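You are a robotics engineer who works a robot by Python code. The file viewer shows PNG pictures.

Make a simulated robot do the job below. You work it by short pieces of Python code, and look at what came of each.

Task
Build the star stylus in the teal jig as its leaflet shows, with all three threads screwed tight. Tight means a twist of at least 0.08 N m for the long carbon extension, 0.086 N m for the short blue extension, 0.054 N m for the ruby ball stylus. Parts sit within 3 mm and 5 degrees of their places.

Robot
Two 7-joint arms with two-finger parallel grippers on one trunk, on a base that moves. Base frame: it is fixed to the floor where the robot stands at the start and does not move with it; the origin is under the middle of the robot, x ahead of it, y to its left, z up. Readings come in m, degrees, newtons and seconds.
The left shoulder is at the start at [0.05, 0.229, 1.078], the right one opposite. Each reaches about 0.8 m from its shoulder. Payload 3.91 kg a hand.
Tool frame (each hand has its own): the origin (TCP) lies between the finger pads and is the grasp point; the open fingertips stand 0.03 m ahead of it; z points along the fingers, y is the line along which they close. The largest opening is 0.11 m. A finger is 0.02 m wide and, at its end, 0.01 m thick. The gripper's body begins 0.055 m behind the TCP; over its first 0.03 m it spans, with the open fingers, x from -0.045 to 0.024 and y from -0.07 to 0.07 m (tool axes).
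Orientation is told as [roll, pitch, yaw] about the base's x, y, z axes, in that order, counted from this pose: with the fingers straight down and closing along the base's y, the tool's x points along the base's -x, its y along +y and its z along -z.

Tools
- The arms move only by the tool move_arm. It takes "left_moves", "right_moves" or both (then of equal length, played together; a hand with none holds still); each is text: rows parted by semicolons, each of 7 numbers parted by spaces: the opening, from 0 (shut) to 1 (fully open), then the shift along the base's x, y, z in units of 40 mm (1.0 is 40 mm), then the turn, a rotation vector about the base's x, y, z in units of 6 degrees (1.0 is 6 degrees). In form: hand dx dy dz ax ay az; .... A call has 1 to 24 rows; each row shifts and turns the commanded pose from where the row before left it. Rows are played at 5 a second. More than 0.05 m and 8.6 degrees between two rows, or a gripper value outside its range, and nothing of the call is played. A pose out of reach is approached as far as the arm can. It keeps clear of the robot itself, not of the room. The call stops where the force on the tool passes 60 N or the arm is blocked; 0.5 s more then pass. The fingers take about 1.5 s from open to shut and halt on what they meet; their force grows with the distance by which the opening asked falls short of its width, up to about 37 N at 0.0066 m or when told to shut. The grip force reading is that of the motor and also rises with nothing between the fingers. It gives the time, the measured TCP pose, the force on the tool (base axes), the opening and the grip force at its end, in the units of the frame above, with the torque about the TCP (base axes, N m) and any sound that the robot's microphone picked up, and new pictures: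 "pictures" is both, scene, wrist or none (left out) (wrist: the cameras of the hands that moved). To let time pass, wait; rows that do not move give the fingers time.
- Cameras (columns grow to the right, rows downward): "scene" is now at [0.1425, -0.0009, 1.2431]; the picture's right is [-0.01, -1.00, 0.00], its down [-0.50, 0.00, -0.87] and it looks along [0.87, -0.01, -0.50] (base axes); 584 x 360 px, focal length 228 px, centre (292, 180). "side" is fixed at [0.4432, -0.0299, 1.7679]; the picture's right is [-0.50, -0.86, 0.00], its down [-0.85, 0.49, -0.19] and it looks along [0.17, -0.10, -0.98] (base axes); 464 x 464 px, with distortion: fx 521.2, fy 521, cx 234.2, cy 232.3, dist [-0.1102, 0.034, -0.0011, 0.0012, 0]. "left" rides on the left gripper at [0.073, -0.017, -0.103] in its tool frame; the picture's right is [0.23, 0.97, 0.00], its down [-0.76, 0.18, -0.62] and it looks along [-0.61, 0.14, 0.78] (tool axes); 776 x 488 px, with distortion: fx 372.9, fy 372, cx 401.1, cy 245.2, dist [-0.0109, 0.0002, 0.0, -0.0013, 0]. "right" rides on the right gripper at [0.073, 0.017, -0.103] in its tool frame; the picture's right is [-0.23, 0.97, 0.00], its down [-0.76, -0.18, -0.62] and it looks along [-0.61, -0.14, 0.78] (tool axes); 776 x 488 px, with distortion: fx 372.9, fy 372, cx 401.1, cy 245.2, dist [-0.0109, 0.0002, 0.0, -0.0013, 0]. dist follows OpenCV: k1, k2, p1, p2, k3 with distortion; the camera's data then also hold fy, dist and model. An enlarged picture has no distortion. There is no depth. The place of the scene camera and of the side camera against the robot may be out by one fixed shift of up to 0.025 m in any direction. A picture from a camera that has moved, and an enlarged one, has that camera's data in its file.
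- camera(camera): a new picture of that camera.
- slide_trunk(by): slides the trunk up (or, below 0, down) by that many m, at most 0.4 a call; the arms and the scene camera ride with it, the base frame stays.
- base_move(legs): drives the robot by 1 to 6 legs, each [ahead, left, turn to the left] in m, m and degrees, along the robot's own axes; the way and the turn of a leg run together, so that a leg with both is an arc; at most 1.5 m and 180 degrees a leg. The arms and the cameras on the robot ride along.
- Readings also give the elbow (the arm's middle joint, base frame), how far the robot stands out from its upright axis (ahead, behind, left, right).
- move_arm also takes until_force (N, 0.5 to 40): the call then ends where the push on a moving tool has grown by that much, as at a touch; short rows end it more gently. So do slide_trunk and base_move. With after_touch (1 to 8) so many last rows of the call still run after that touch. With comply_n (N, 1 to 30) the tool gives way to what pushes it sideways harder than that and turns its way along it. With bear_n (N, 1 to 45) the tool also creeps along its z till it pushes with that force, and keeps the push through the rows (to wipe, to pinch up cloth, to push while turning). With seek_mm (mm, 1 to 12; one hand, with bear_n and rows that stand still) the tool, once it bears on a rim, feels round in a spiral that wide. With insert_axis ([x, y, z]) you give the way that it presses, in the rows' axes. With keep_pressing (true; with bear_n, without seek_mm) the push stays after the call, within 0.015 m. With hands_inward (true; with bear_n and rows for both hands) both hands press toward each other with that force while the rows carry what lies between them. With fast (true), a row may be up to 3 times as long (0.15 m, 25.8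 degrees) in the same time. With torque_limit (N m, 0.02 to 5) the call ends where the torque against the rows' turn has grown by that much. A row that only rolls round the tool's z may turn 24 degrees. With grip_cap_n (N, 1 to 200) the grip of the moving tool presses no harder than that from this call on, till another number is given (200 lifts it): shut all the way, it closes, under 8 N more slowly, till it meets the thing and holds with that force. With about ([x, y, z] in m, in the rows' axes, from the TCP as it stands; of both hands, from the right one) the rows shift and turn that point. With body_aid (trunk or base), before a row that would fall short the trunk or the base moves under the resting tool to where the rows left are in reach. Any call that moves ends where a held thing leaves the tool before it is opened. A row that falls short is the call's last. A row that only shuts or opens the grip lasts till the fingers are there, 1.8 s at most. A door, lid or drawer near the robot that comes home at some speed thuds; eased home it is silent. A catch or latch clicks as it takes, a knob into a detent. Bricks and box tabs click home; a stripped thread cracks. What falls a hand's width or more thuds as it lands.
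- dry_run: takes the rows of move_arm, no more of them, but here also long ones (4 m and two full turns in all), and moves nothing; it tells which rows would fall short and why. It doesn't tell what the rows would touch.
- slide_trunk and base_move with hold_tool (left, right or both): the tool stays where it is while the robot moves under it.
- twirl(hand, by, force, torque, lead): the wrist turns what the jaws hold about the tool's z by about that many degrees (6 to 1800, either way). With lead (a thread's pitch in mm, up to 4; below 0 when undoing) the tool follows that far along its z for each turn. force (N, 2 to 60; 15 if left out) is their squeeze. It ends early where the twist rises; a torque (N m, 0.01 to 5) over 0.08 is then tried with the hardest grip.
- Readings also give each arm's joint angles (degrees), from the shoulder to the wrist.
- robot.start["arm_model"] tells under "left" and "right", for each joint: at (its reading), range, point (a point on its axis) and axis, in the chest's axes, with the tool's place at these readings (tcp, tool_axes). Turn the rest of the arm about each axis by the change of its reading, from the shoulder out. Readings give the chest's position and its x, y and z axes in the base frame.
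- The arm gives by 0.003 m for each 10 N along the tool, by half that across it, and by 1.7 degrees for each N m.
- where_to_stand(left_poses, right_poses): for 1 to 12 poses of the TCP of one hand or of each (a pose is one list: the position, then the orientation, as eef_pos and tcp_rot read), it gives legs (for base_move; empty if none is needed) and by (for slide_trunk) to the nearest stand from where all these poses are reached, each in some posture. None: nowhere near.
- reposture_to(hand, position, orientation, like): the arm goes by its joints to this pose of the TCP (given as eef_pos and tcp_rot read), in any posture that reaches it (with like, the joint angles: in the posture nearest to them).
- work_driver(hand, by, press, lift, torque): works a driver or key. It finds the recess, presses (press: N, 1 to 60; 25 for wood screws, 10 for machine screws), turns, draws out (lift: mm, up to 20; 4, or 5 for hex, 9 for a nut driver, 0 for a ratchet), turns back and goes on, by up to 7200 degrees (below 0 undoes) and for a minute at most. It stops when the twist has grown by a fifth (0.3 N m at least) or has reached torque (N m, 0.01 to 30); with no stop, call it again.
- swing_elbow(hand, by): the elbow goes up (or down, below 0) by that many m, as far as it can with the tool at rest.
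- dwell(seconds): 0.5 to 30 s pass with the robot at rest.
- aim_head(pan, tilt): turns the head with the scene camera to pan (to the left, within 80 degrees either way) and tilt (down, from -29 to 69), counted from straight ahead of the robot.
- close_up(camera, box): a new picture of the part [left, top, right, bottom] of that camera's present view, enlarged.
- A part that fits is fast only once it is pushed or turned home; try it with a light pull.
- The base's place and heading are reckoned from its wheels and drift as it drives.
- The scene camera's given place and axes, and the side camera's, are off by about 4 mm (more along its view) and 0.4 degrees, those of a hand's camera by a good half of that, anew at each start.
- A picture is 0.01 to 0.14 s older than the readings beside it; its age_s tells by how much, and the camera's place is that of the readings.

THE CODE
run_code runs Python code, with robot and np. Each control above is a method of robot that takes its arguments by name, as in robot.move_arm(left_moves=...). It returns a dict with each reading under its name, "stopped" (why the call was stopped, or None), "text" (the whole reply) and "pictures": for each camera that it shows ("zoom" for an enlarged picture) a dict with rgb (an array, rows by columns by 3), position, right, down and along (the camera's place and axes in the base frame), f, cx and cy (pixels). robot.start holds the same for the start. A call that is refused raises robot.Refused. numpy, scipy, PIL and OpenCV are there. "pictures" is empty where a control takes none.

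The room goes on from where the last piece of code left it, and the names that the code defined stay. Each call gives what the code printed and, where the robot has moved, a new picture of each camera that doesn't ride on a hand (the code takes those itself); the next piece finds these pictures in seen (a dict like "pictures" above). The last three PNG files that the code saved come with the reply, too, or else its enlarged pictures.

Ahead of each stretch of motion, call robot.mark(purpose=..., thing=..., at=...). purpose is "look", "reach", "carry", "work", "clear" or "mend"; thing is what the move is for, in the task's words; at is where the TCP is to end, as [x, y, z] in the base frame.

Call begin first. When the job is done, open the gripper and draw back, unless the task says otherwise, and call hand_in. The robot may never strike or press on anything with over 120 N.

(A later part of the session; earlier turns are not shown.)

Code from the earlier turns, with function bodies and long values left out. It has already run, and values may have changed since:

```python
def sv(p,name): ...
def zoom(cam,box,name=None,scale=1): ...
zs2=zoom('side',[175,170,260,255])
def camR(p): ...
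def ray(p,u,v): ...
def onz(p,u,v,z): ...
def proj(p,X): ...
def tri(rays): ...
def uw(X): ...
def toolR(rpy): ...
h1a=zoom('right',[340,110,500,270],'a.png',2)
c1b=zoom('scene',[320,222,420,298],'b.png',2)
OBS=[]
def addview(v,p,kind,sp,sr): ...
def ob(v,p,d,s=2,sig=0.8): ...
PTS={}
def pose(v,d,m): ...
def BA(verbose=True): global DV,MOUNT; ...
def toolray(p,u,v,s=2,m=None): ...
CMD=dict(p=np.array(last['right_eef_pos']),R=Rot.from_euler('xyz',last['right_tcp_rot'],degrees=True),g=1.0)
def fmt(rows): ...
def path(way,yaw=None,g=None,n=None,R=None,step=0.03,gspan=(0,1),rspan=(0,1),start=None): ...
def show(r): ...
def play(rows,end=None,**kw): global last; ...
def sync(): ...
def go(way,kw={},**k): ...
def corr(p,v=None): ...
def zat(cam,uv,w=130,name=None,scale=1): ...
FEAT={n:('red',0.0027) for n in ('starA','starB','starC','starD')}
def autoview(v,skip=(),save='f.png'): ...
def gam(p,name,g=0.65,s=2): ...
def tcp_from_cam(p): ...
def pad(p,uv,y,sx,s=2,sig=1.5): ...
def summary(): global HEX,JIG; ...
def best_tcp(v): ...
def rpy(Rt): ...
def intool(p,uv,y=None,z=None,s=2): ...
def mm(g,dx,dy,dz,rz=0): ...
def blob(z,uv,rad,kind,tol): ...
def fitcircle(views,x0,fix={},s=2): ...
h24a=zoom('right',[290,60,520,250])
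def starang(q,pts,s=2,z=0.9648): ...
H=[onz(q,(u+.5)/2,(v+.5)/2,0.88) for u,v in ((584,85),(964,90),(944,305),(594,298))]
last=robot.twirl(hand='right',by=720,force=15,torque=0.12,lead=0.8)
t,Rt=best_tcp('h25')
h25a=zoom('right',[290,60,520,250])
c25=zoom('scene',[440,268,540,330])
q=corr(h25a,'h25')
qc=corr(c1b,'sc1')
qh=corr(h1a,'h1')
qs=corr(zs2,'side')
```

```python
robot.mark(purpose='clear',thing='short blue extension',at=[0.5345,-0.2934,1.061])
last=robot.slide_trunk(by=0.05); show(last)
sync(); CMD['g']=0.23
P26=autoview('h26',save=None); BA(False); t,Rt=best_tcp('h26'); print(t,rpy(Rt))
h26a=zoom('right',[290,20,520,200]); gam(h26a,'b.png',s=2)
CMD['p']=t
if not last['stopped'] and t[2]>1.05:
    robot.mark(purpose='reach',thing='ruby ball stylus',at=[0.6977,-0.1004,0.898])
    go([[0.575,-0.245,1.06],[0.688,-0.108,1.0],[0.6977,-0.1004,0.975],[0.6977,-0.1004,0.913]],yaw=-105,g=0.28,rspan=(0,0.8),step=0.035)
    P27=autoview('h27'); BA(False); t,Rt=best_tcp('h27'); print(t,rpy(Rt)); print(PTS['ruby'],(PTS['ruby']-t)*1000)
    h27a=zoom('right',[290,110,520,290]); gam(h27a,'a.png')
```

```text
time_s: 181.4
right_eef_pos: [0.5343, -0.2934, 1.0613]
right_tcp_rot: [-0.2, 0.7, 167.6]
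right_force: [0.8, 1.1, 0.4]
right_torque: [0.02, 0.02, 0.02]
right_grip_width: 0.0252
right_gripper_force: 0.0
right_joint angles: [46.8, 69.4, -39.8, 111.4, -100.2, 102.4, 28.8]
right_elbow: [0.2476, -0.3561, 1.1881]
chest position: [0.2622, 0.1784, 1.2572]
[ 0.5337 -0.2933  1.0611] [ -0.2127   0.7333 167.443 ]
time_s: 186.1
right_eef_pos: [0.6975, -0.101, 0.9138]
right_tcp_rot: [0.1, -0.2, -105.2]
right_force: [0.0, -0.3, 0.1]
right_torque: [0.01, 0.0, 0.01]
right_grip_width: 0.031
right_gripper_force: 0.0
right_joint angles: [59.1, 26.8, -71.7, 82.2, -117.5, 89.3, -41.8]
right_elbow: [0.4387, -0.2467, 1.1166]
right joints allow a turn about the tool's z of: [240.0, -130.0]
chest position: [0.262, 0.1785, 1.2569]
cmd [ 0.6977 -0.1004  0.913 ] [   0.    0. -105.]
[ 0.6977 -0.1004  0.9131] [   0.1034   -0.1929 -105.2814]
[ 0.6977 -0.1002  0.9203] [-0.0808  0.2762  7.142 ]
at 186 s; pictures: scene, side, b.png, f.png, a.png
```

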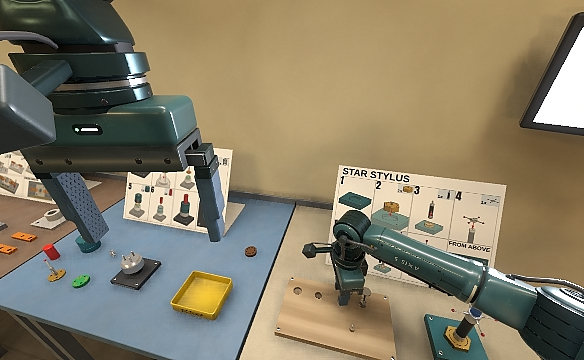

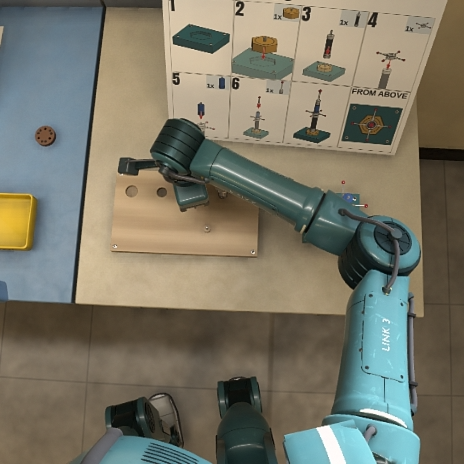

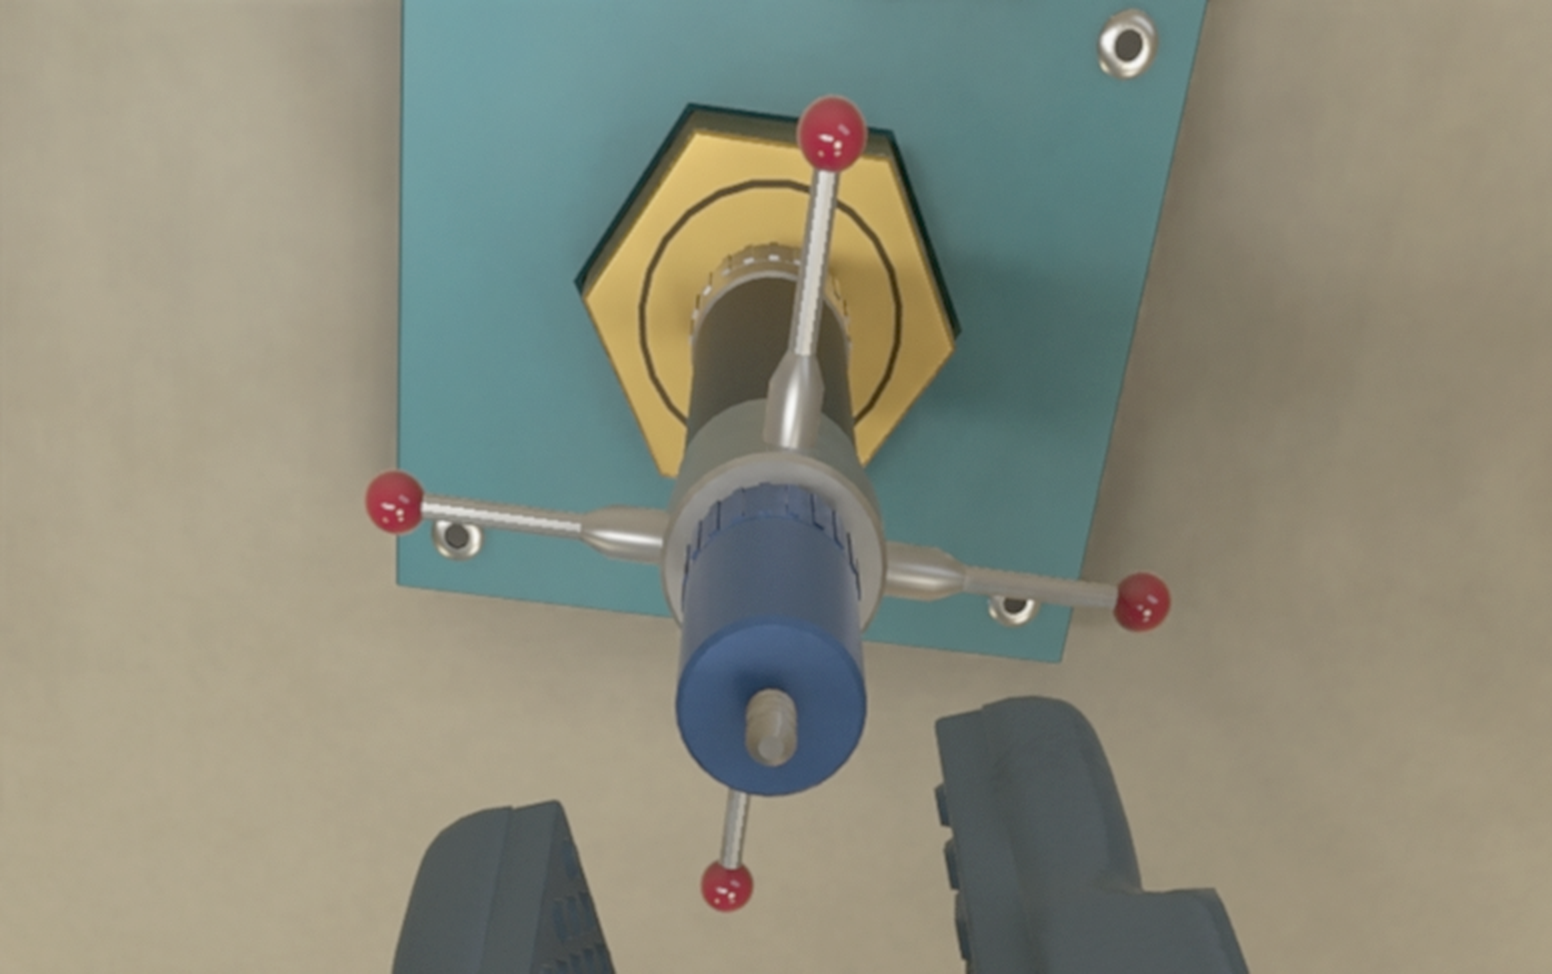

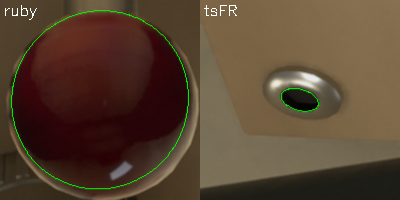

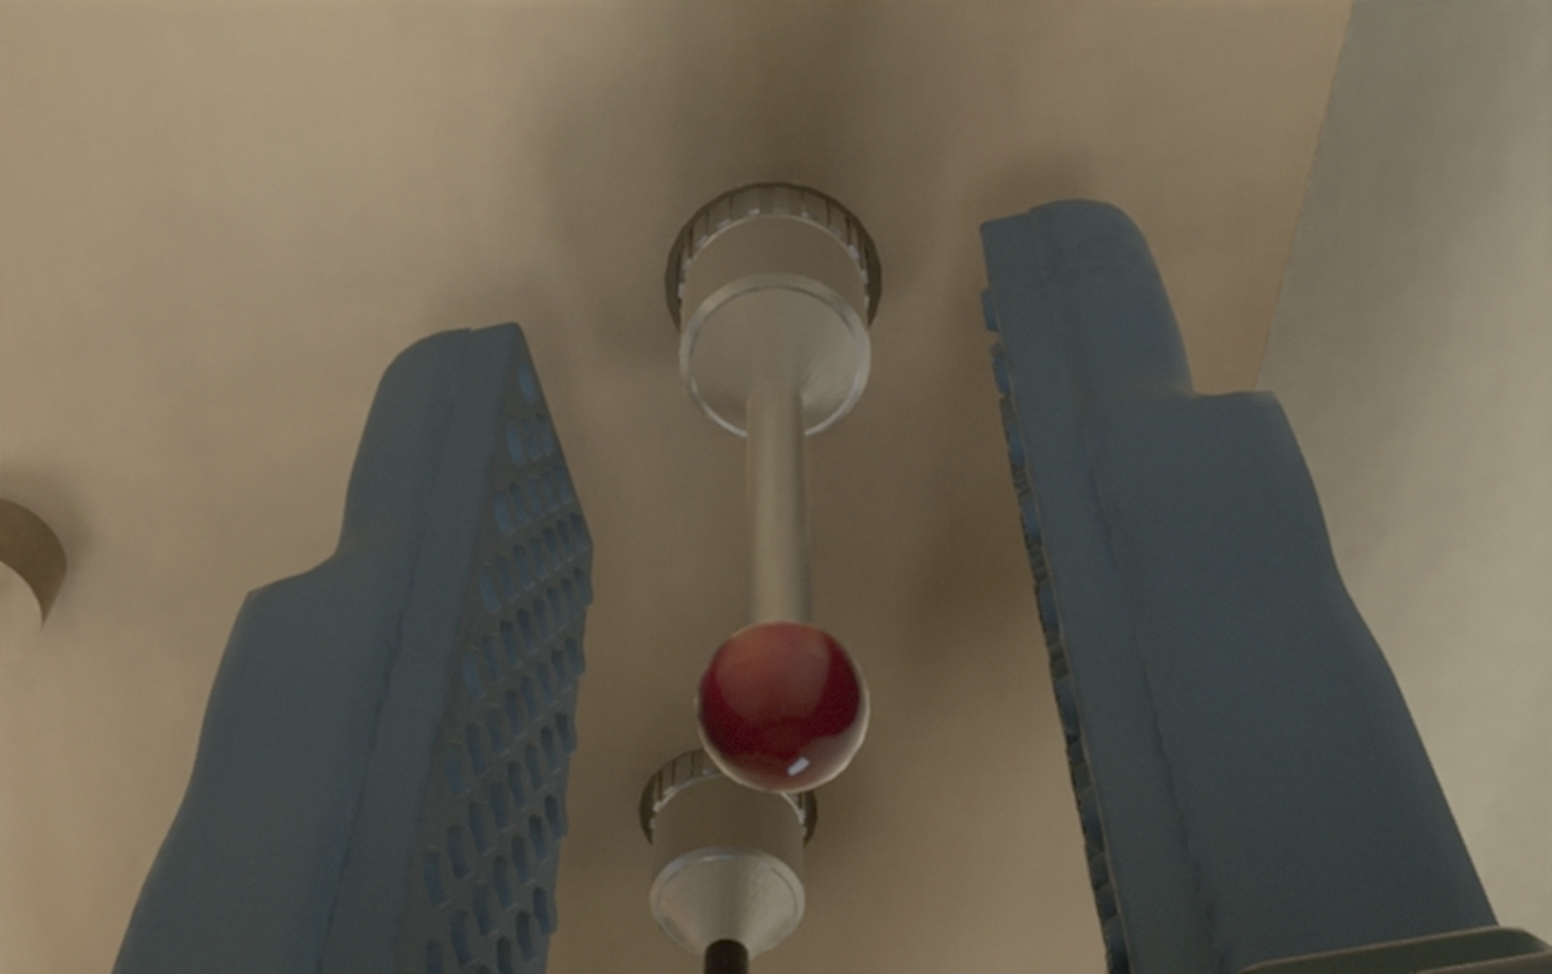

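```python
play([mm(0.28,-0.1,0.1,-4.5),mm(0.26,-0.1,0.1,-6.5),mm(0.22,0,0,-3.7)],dict(g=0.22,p=CMD['p']+[0,0,-0.0147]))
P28=autoview('h28'); BA(False); t,Rt=best_tcp('h28'); print(t,rpy(Rt)); print(PTS['ruby'],(PTS['ruby']-t)*1000,Rt.T@(PTS['ruby']-t)*1000)
h28a=zoom('right',[290,110,520,300]); gam(h28a,'a.png')
```

```text
time_s: 187.0
right_eef_pos: [0.6985, -0.0999, 0.8981]
right_tcp_rot: [0.0, 0.1, -105.1]
right_force: [0.3, -0.3, -0.1]
right_torque: [0.02, -0.02, -0.02]
right_grip_width: 0.0239
right_gripper_force: 0.0
right_joint angles: [58.1, 26.5, -72.3, 80.7, -118.2, 87.4, -42.6]
right_elbow: [0.434, -0.2472, 1.1098]
right joints allow a turn about the tool's z of: [240.0, -130.0]
chest position: [0.2621, 0.1785, 1.2569]
cmd [ 0.6977 -0.1004  0.8983] [   0.    0. -105.]
[ 0.698  -0.1008  0.899 ] [   0.0399    0.0641 -105.1399]
[ 0.6978 -0.1002  0.9202] [-0.2654  0.599  21.1711] [  0.5326  -0.3979 -21.1708]
at 187 s; pictures: scene, side, f.png, a.png
```

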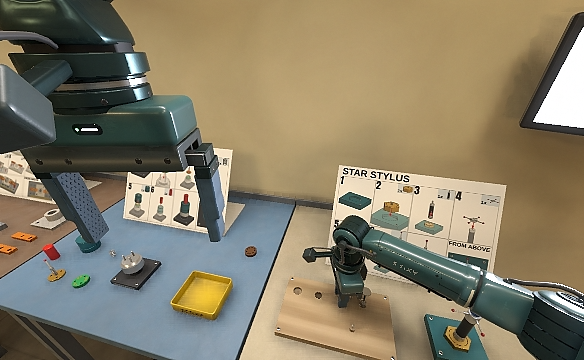

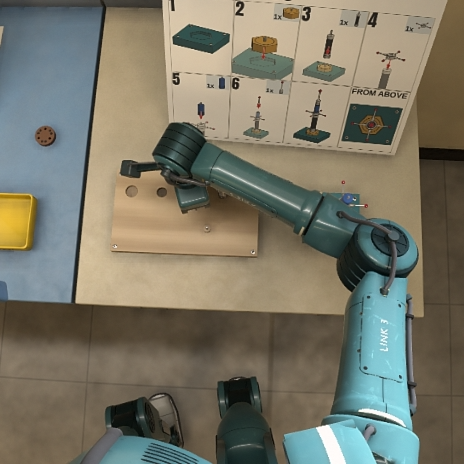

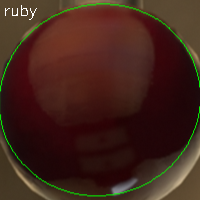

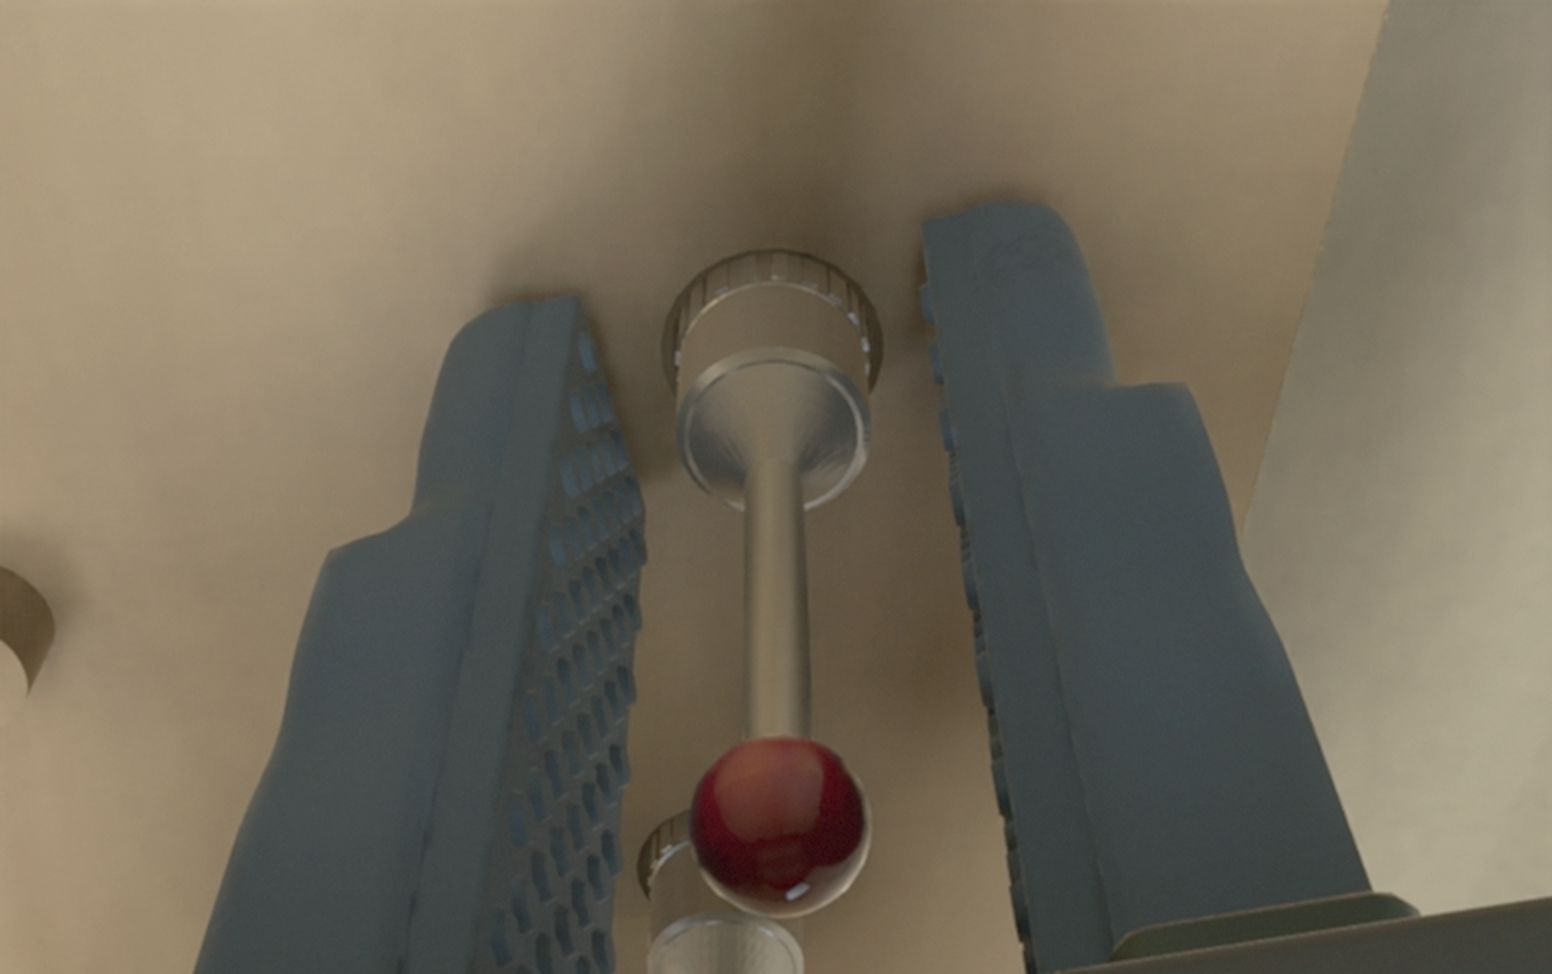

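```python
FEAT.pop('ruby',None)
OBS[:]=[o for o in OBS if not(o[0] in('h27','h28') and o[1]=='ruby') and not (o[0]=='h26' and o[1] in ('sFR',)) and not (o[0]=='h24' and o[1]=='sFR')]
ob('h27',h27a,{'ruby':(783,706)},sig=1.2); ob('h28',h28a,{'ruby':(780,826)},sig=1.2)
play([[0,0,0,0,0,0,0]],dict(g=0),grip_cap_n=22)
h29a=zoom('right',[290,110,520,300]); gam(h29a,'c.png',s=1)
if 0.011<last['right_grip_width']<0.016:
    robot.mark(purpose='carry',thing='ruby ball stylus',at=[0.5345,-0.2934,1.044])
    go([[0.6977,-0.1004,0.975],[0.64,-0.16,1.068],[0.545,-0.281,1.078],[0.5343,-0.2934,1.069],[0.5343,-0.2934,1.057]],yaw=-50,rspan=(0.15,0.9),step=0.03)
    P30=autoview('h30'); BA(False); t,Rt=best_tcp('h30'); print(t,rpy(Rt))
    h30a=zoom('right',[280,30,540,300]); gam(h30a,'a.png')
    c30=zoom('scene',[420,270,530,360]); gam(c30,'b.png',0.8,3)
```

```text
time_s: 188.1
right_eef_pos: [0.6985, -0.1, 0.8979]
right_tcp_rot: [0.1, 0.1, -105.1]
right_force: [-0.5, -0.6, 0.4]
right_mean force: [0.03, -0.09, 0.0]
right_torque: [-0.02, 0.01, 0.02]
right_grip_width: 0.013
right_gripper_force: 21.6
right_joint angles: [58.0, 26.5, -72.3, 80.7, -118.2, 87.4, -42.6]
right_elbow: [0.434, -0.2472, 1.1098]
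right joints allow a turn about the tool's z of: [240.0, -130.0]
chest position: [0.262, 0.1785, 1.2569]
cmd [ 0.6977 -0.1004  0.8983] [   0.    0. -105.]
time_s: 192.4
right_eef_pos: [0.5349, -0.2932, 1.0579]
right_tcp_rot: [-0.3, 0.2, -50.2]
right_force: [0.2, -0.1, 0.7]
right_torque: [-0.02, 0.06, -0.05]
right_grip_width: 0.0129
right_gripper_force: 22.0
right_joint angles: [65.8, 73.2, -63.5, 110.6, -95.3, 95.7, -112.5]
right_elbow: [0.2472, -0.3618, 1.2218]
right joints allow a turn about the tool's z of: [280.0, -60.0]
chest position: [0.262, 0.1785, 1.2569]
cmd [ 0.5343 -0.2934  1.057 ] [  0.   0. -50.]
[ 0.5342 -0.2932  1.0577] [ -0.3863   0.0307 -50.0888]
at 192 s; pictures: scene, side, f.png, a.png, b.png
```

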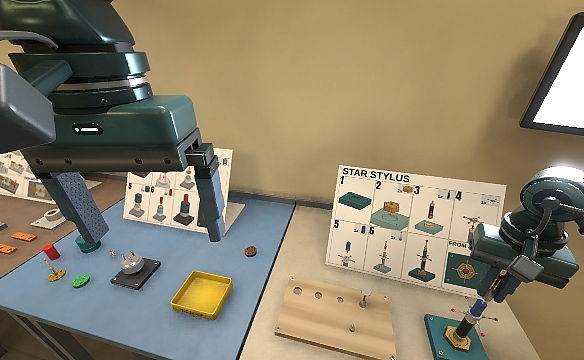

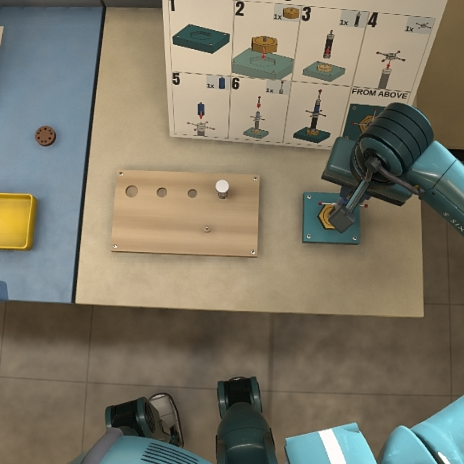

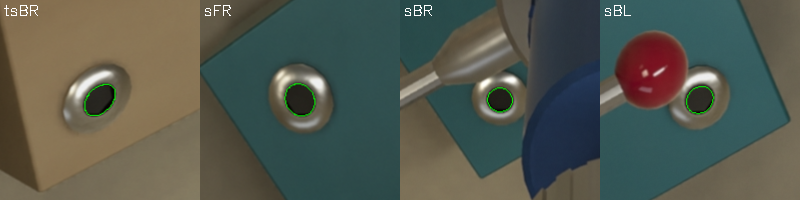

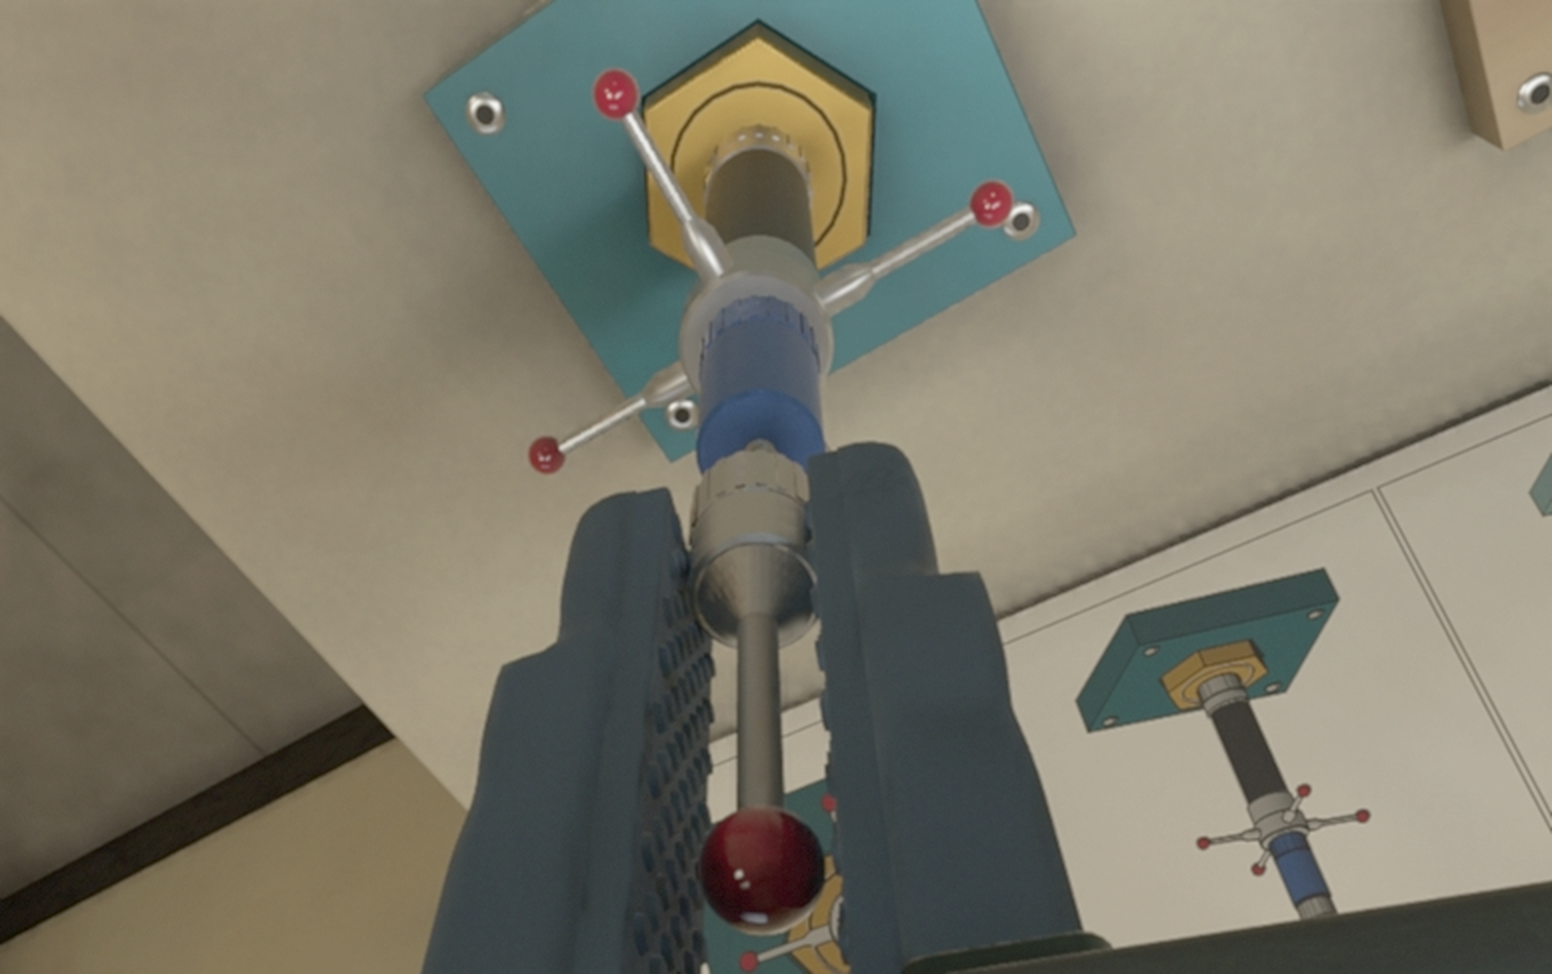

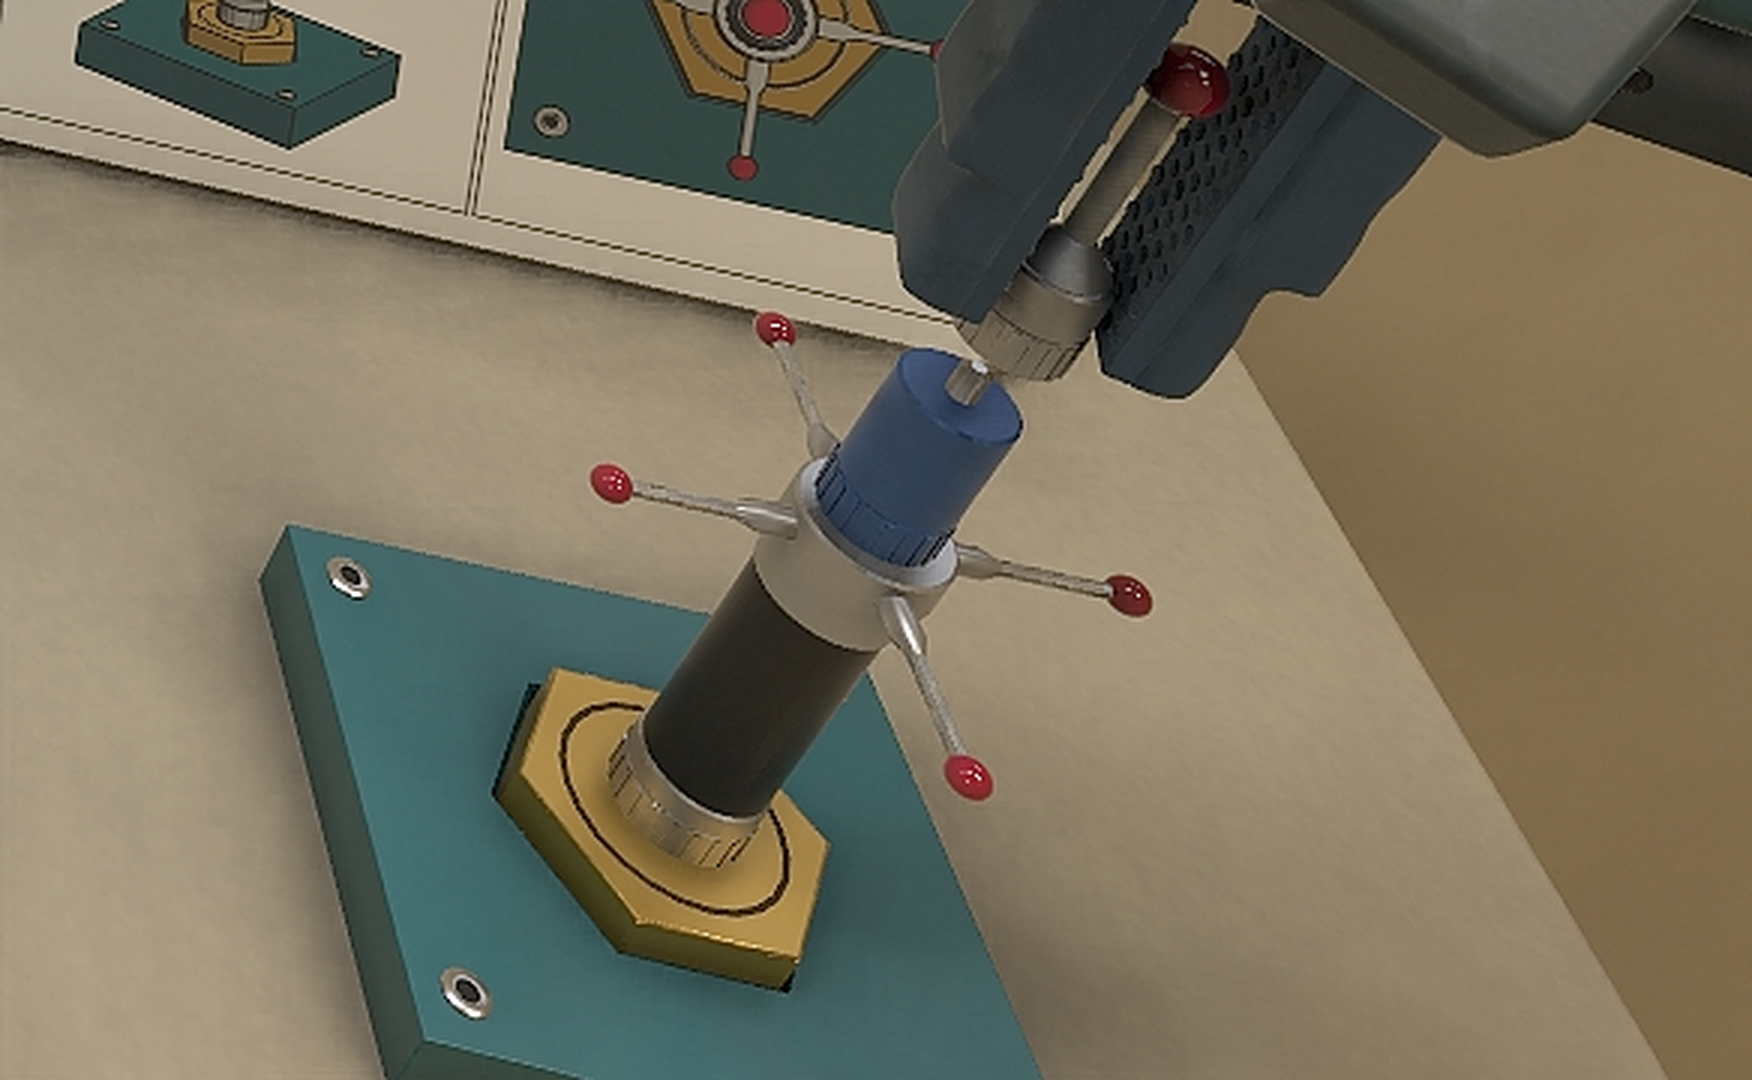

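```python
addview('sc30',c30,'fix',0.015,0.4)
ob('sc30',c30,{'sBL':(350,575),'sFL':(468,991),'BL':(287,524),'FL':(423,1039),'hL':(492,793),'hFR':(790,993),'n_L':(611,483),'n_F':(969,777),'n_R':(1130,595),'n_B':(775,329),'n_bs':(979,367),'n_rb':(1189,80)},s=3)
ob('h30',h30a,{'FR':(423,96),'BL':(1077,233),'hFL':(758,19),'hL':(876,93),'n_L':(991,203),'n_F':(615,94),'n_R':(546,455),'n_rb':(762,869)},sig=1)
ob('h26',h26a,{'n_B':(832,134),'n_L':(394,502),'n_R':(1141,602),'n_F':(727,885),'n_bs':(771,750),'FL':(397,585),'FR':(1061,662)},sig=1)
ob('h25',h25a,{'n_B':(850,48),'n_L':(327,470),'n_R':(1213,580),'n_F':(723,885),'n_bs':(775,834)},sig=1)
BA(); t,Rt=best_tcp('h30'); print(t,rpy(Rt))
for n in ('n_L','n_F','n_R','n_B','n_bs','n_rb'): print(n,PTS[n],Rt.T@(PTS[n]-t)*1000)
z30=zat('right',(405,165)); gam(z30,'a.png')
```

```text
rms 0.6125544306023685 bad [('h1', 'carbstud', np.float64(2.6))]
mount tool mm [-4.0288 -2.9292  4.3984] deg [ 0.1445  0.1249 -0.1337] sd [0.1174 0.627  0.7943] pad [0.0096 0.0294] pt sd [0.698  1.4457 1.9682]
side [  0.8691 -13.3288   1.8087] [ 0.1222 -0.0402  0.2544]
sc0 [ 4.7985 -8.2415 -5.3658] [ 0.1484  0.0333 -0.2617]
sc1 [ 9.3862 -8.7381 -3.5897] [ 0.2585  0.1363 -0.1799]
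h0 [-4.4767 -0.6065 -0.5829] [-0.017   0.0333 -0.1307]
h1 [-0.623   0.3662  0.3509] [ 0.0138 -0.0008 -0.0871]
h25 [-0.9253  0.3124 -0.0296] [ 0.0159  0.0213 -0.0049]
h26 [ 0.0323 -0.2318 -0.5199] [-0.0244  0.0193  0.0292]
h27 [-0.4059 -0.1375  0.2166] [-0.0123  0.0179 -0.0038]
h28 [-0.8733  0.4027 -0.0495] [ 0.0129  0.0184 -0.0205]
h30 [-0.3401 -0.1255  0.0982] [-0.0388  0.0374 -0.058 ]
sc30 [ 9.7236 -8.1266 -4.8104] [ 0.144   0.1571 -0.1775]
[ 0.5343 -0.2932  1.0577] [ -0.3943   0.0253 -50.096 ]
n_L [ 0.5544 -0.2622  0.9642] [10.8051 35.9758 93.2384]
n_F [ 0.5031 -0.2732  0.9643] [ 35.2641 -10.4442  93.4328]
n_R [ 0.5139 -0.3246  0.9642] [-11.1056 -35.1183  93.7232]
n_B [ 0.5653 -0.3136  0.9643] [-35.6746  11.372   93.3162]
n_bs [ 0.5346 -0.2932  1.0101] [-0.2112  0.5748 47.5427]
n_rb [ 0.5336 -0.2919  1.0804] [  1.4147   0.1224 -22.7513]
at 192 s; pictures: a.png
```

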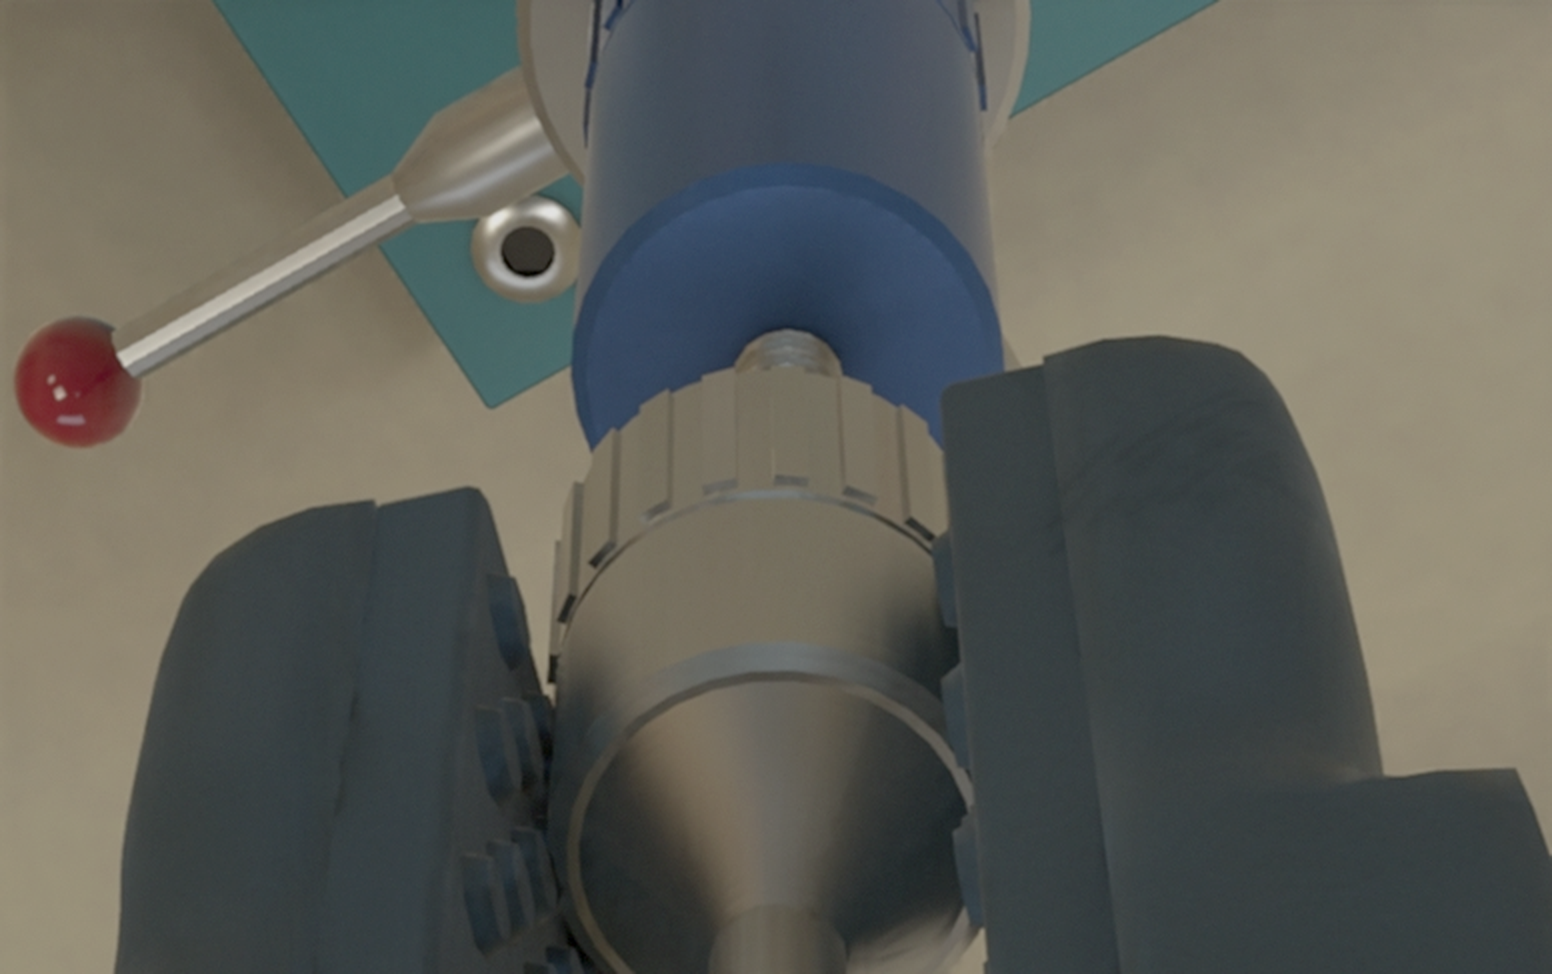

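```python
q=corr(z30,'h30')
rim=[(575,483),(612,429),(668,390),(735,368),(790,366),(870,385),(905,407),(940,445),(556,543)]
for fx in ({2:t[2]-0.0385},{3:0.0075}):
    x,e=fitcircle([(q,rim)],[0.5345,-0.2934,1.019,0.0075],fx); print(x,e,Rt.T@(x[:3]-t)*1000)
x,e=fitcircle([(q,[(573,362),(590,275),(650,205),(720,171),(790,162),(860,175),(930,215),(985,290),(1002,365),(590,448)])],[0.5345,-0.2934,1.002,0.008],{2:1.0023}); print(x,e,Rt.T@(x[:3]-t)*1000)
print(intool(h30a,(762,869),z=-0.0213)*1000)
```

```text
[ 0.5337 -0.2931  1.0192  0.0072] 0.043 [ 0.3833 -0.1253 38.5019]
[ 0.5348 -0.2953  1.0144  0.0075] 0.044 [-2.0362 -0.6216 43.3267]
[ 0.5345 -0.2934  1.0023  0.0079] 0.052 [-0.3962  0.4206 55.3828]
[  0.0792  -0.1227 -21.3   ]
at 192 s; pictures: none, as the robot has not moved
```

```python
FEAT.update({n:('red',0.0027) for n in ('n_L','n_F','n_R','n_B')})
play([mm(0,0.6,0.1,-3),mm(0,0.4,0.1,-3.5)],dict(g=0))
P31=autoview('h31'); BA(False); t,Rt=best_tcp('h31'); print(t,rpy(Rt))
e=(PTS['n_bs']-(t+Rt@[0.0002,-0.0001,0.0385]))*1000; print(e)
if np.hypot(e[0],e[1])<1.2:
    c=e[:2]*0.7
    play([mm(0,c[0],c[1],-1.5)]+[mm(0,0,0,-1)]*8,until_force=3)
    P32=autoview('h32',skip=('n_L','n_F','n_R','n_B')); BA(False); t,Rt=best_tcp('h32'); print(t,rpy(Rt))
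    h32a=zoom('right',[280,30,540,300]); gam(h32a,'a.png')
    c32=zoom('scene',[435,272,535,334]); gam(c32,'b.png',0.8,2)
```

```text
time_s: 193.1
right_eef_pos: [0.5355, -0.2912, 1.0514]
right_tcp_rot: [-0.3, 0.1, -50.0]
right_force: [0.3, 0.2, -0.5]
right_torque: [-0.04, 0.0, -0.01]
right_grip_width: 0.0129
right_gripper_force: 21.9
right_joint angles: [65.1, 73.1, -63.9, 110.5, -95.9, 94.8, -112.5]
right_elbow: [0.2448, -0.3649, 1.2176]
right joints allow a turn about the tool's z of: [280.0, -60.0]
chest position: [0.2621, 0.1785, 1.2569]
cmd [ 0.5343 -0.2934  1.057 ] [  0.   0. -50.]
[ 0.5353 -0.2922  1.0514] [ -0.4198   0.0912 -50.0652]
[-0.2277 -0.9915 -2.6291]
time_s: 194.8
right_eef_pos: [0.5357, -0.2915, 1.046]
right_tcp_rot: [-0.3, 0.0, -50.1]
right_force: [0.1, -0.8, -0.1]
right_torque: [-0.01, -0.04, 0.0]
right_grip_width: 0.0129
right_gripper_force: 21.7
right_joint angles: [64.5, 73.1, -64.2, 110.4, -96.3, 94.0, -112.6]
right_elbow: [0.244, -0.3595, 1.2189]
right joints allow a turn about the tool's z of: [280.0, -60.0]
chest position: [0.262, 0.1785, 1.2569]
stopped in row 6 (right hand): the force on the tool changed by as much as was asked; the commanded pose now lies on the row's line, as far along as the tool got
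[ 0.5352 -0.2928  1.0459] [ -0.3877   0.1181 -50.1625]
at 195 s; pictures: scene, side, f.png, a.png, b.png
```

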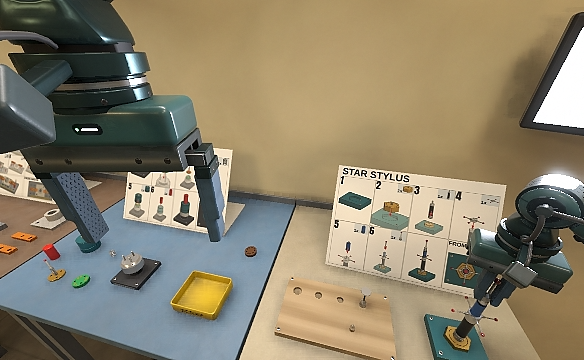

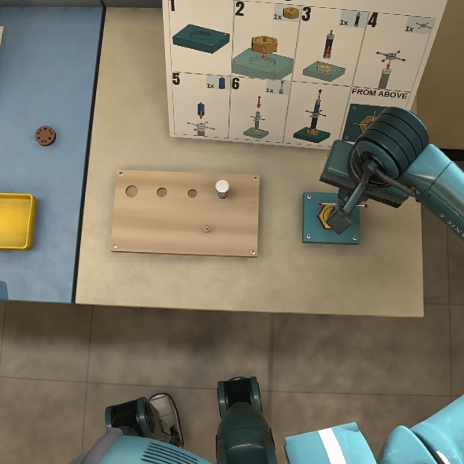

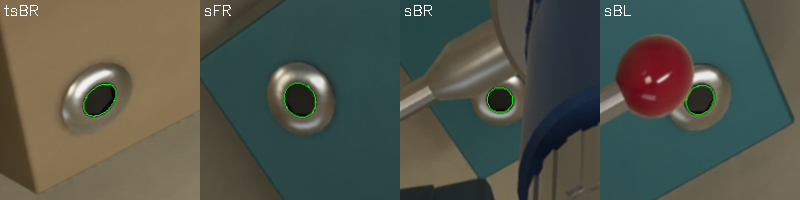

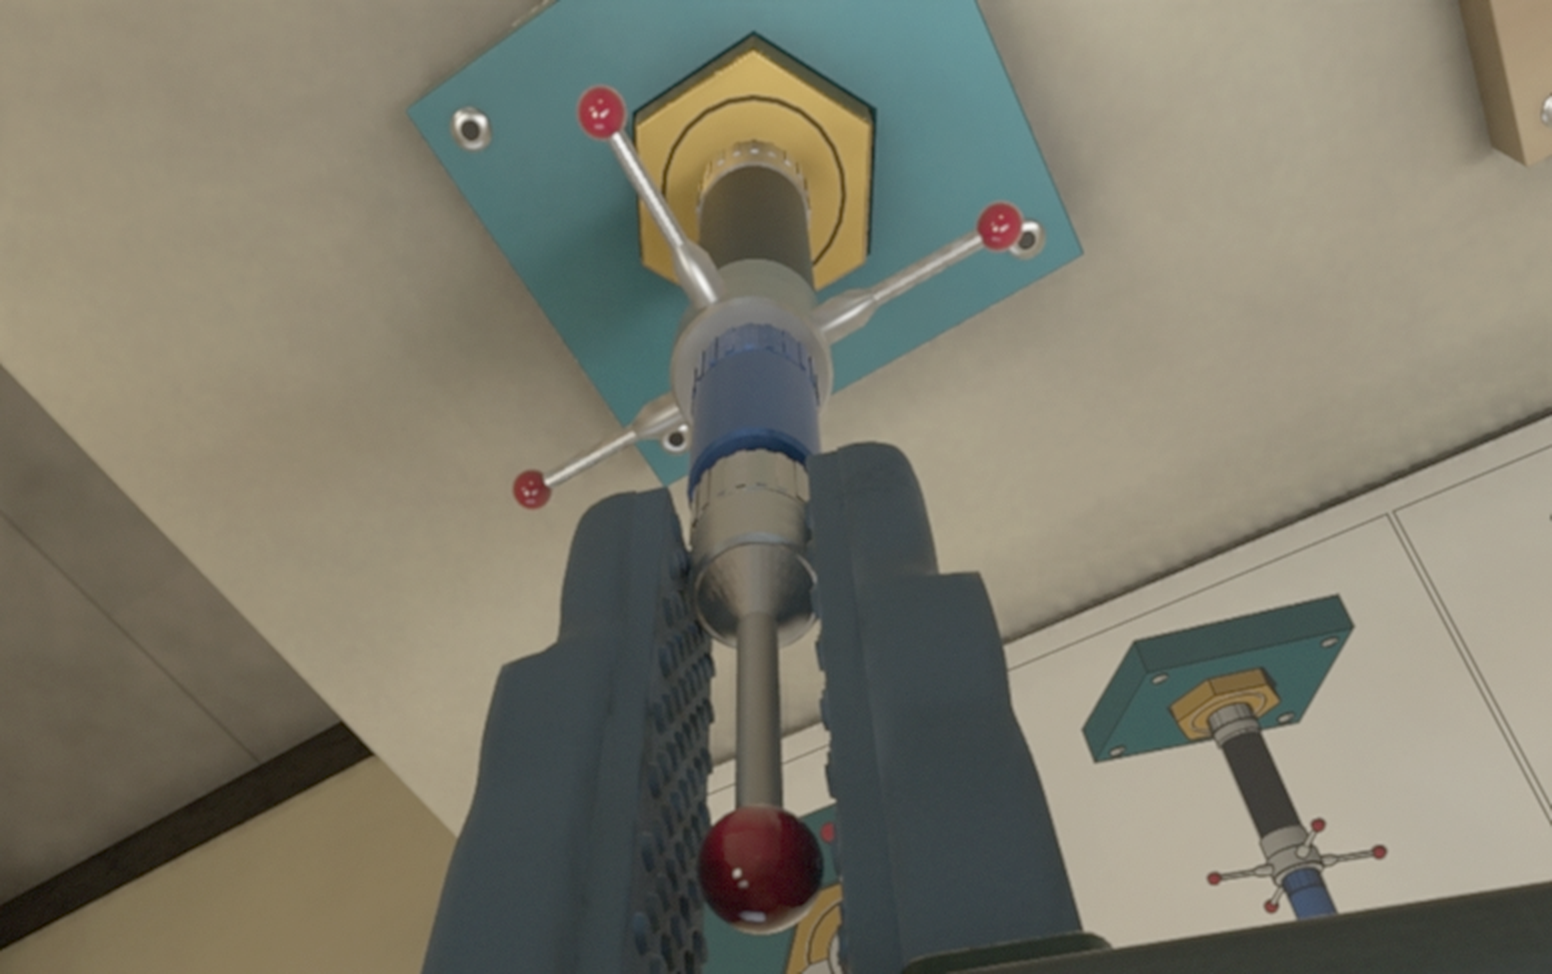

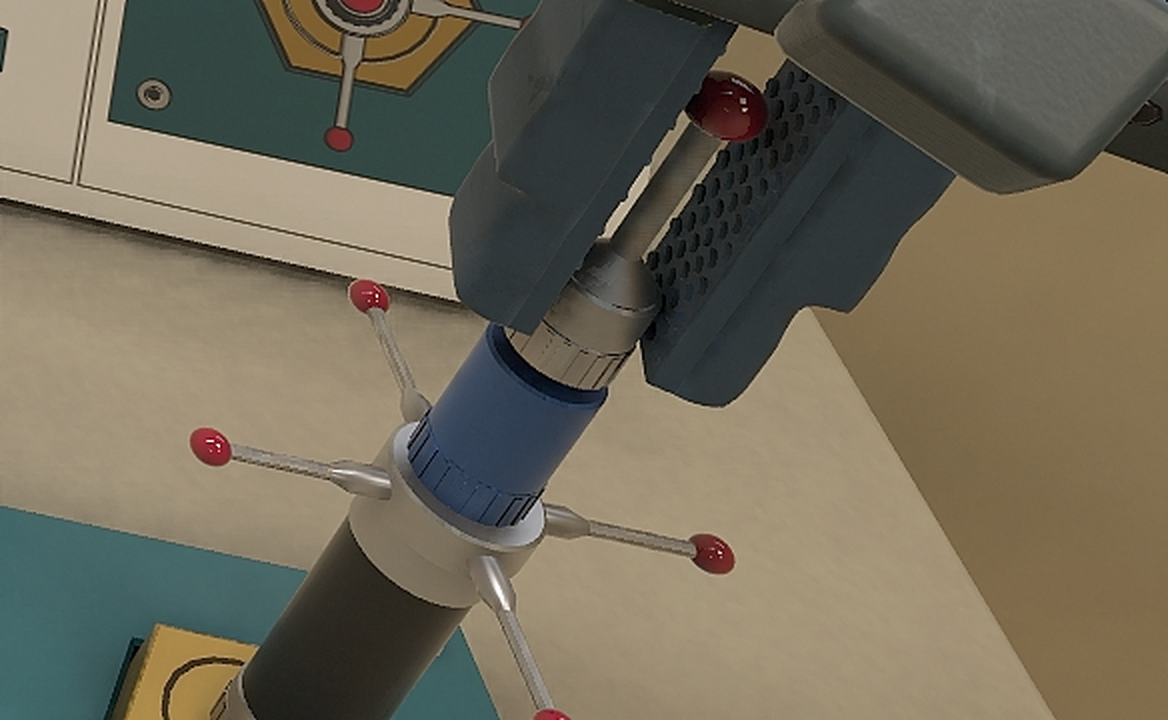

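```python
for n in ('n_L','n_F','n_R','n_B'): FEAT.pop(n,None)
robot.mark(purpose='work',thing='ruby ball stylus',at=[0.5348,-0.2931,1.0425])
last=robot.twirl(hand='right',by=720,force=15,torque=0.085,lead=0.7); show(last)
P33=autoview('h33'); BA(False); t,Rt=best_tcp('h33'); print(t,rpy(Rt))
h33a=zoom('right',[280,30,540,300]); gam(h33a,'a.png')
c33=zoom('scene',[435,272,535,334]); gam(c33,'b.png',0.8,2)
```

```text
time_s: 220.8
right_eef_pos: [0.5346, -0.2925, 1.0445]
right_tcp_rot: [-0.4, -0.1, 129.6]
right_force: [0.0, 0.3, -0.1]
right_mean force: [-0.05, -0.24, -0.01]
right_torque: [0.01, -0.02, 0.0]
right_grip_width: 0.0221
right_gripper_force: 0.1
right_joint angles: [47.8, 70.0, -44.2, 110.6, -100.4, 99.4, 66.4]
right_elbow: [0.2457, -0.3553, 1.1874]
chest position: [0.262, 0.1785, 1.2569]
fingers rolled: 720.0
strokes: 5
[ 0.5337 -0.2931  1.0437] [ -0.3496  -0.2448 129.6644]
at 221 s; pictures: scene, side, f.png, a.png, b.png
```

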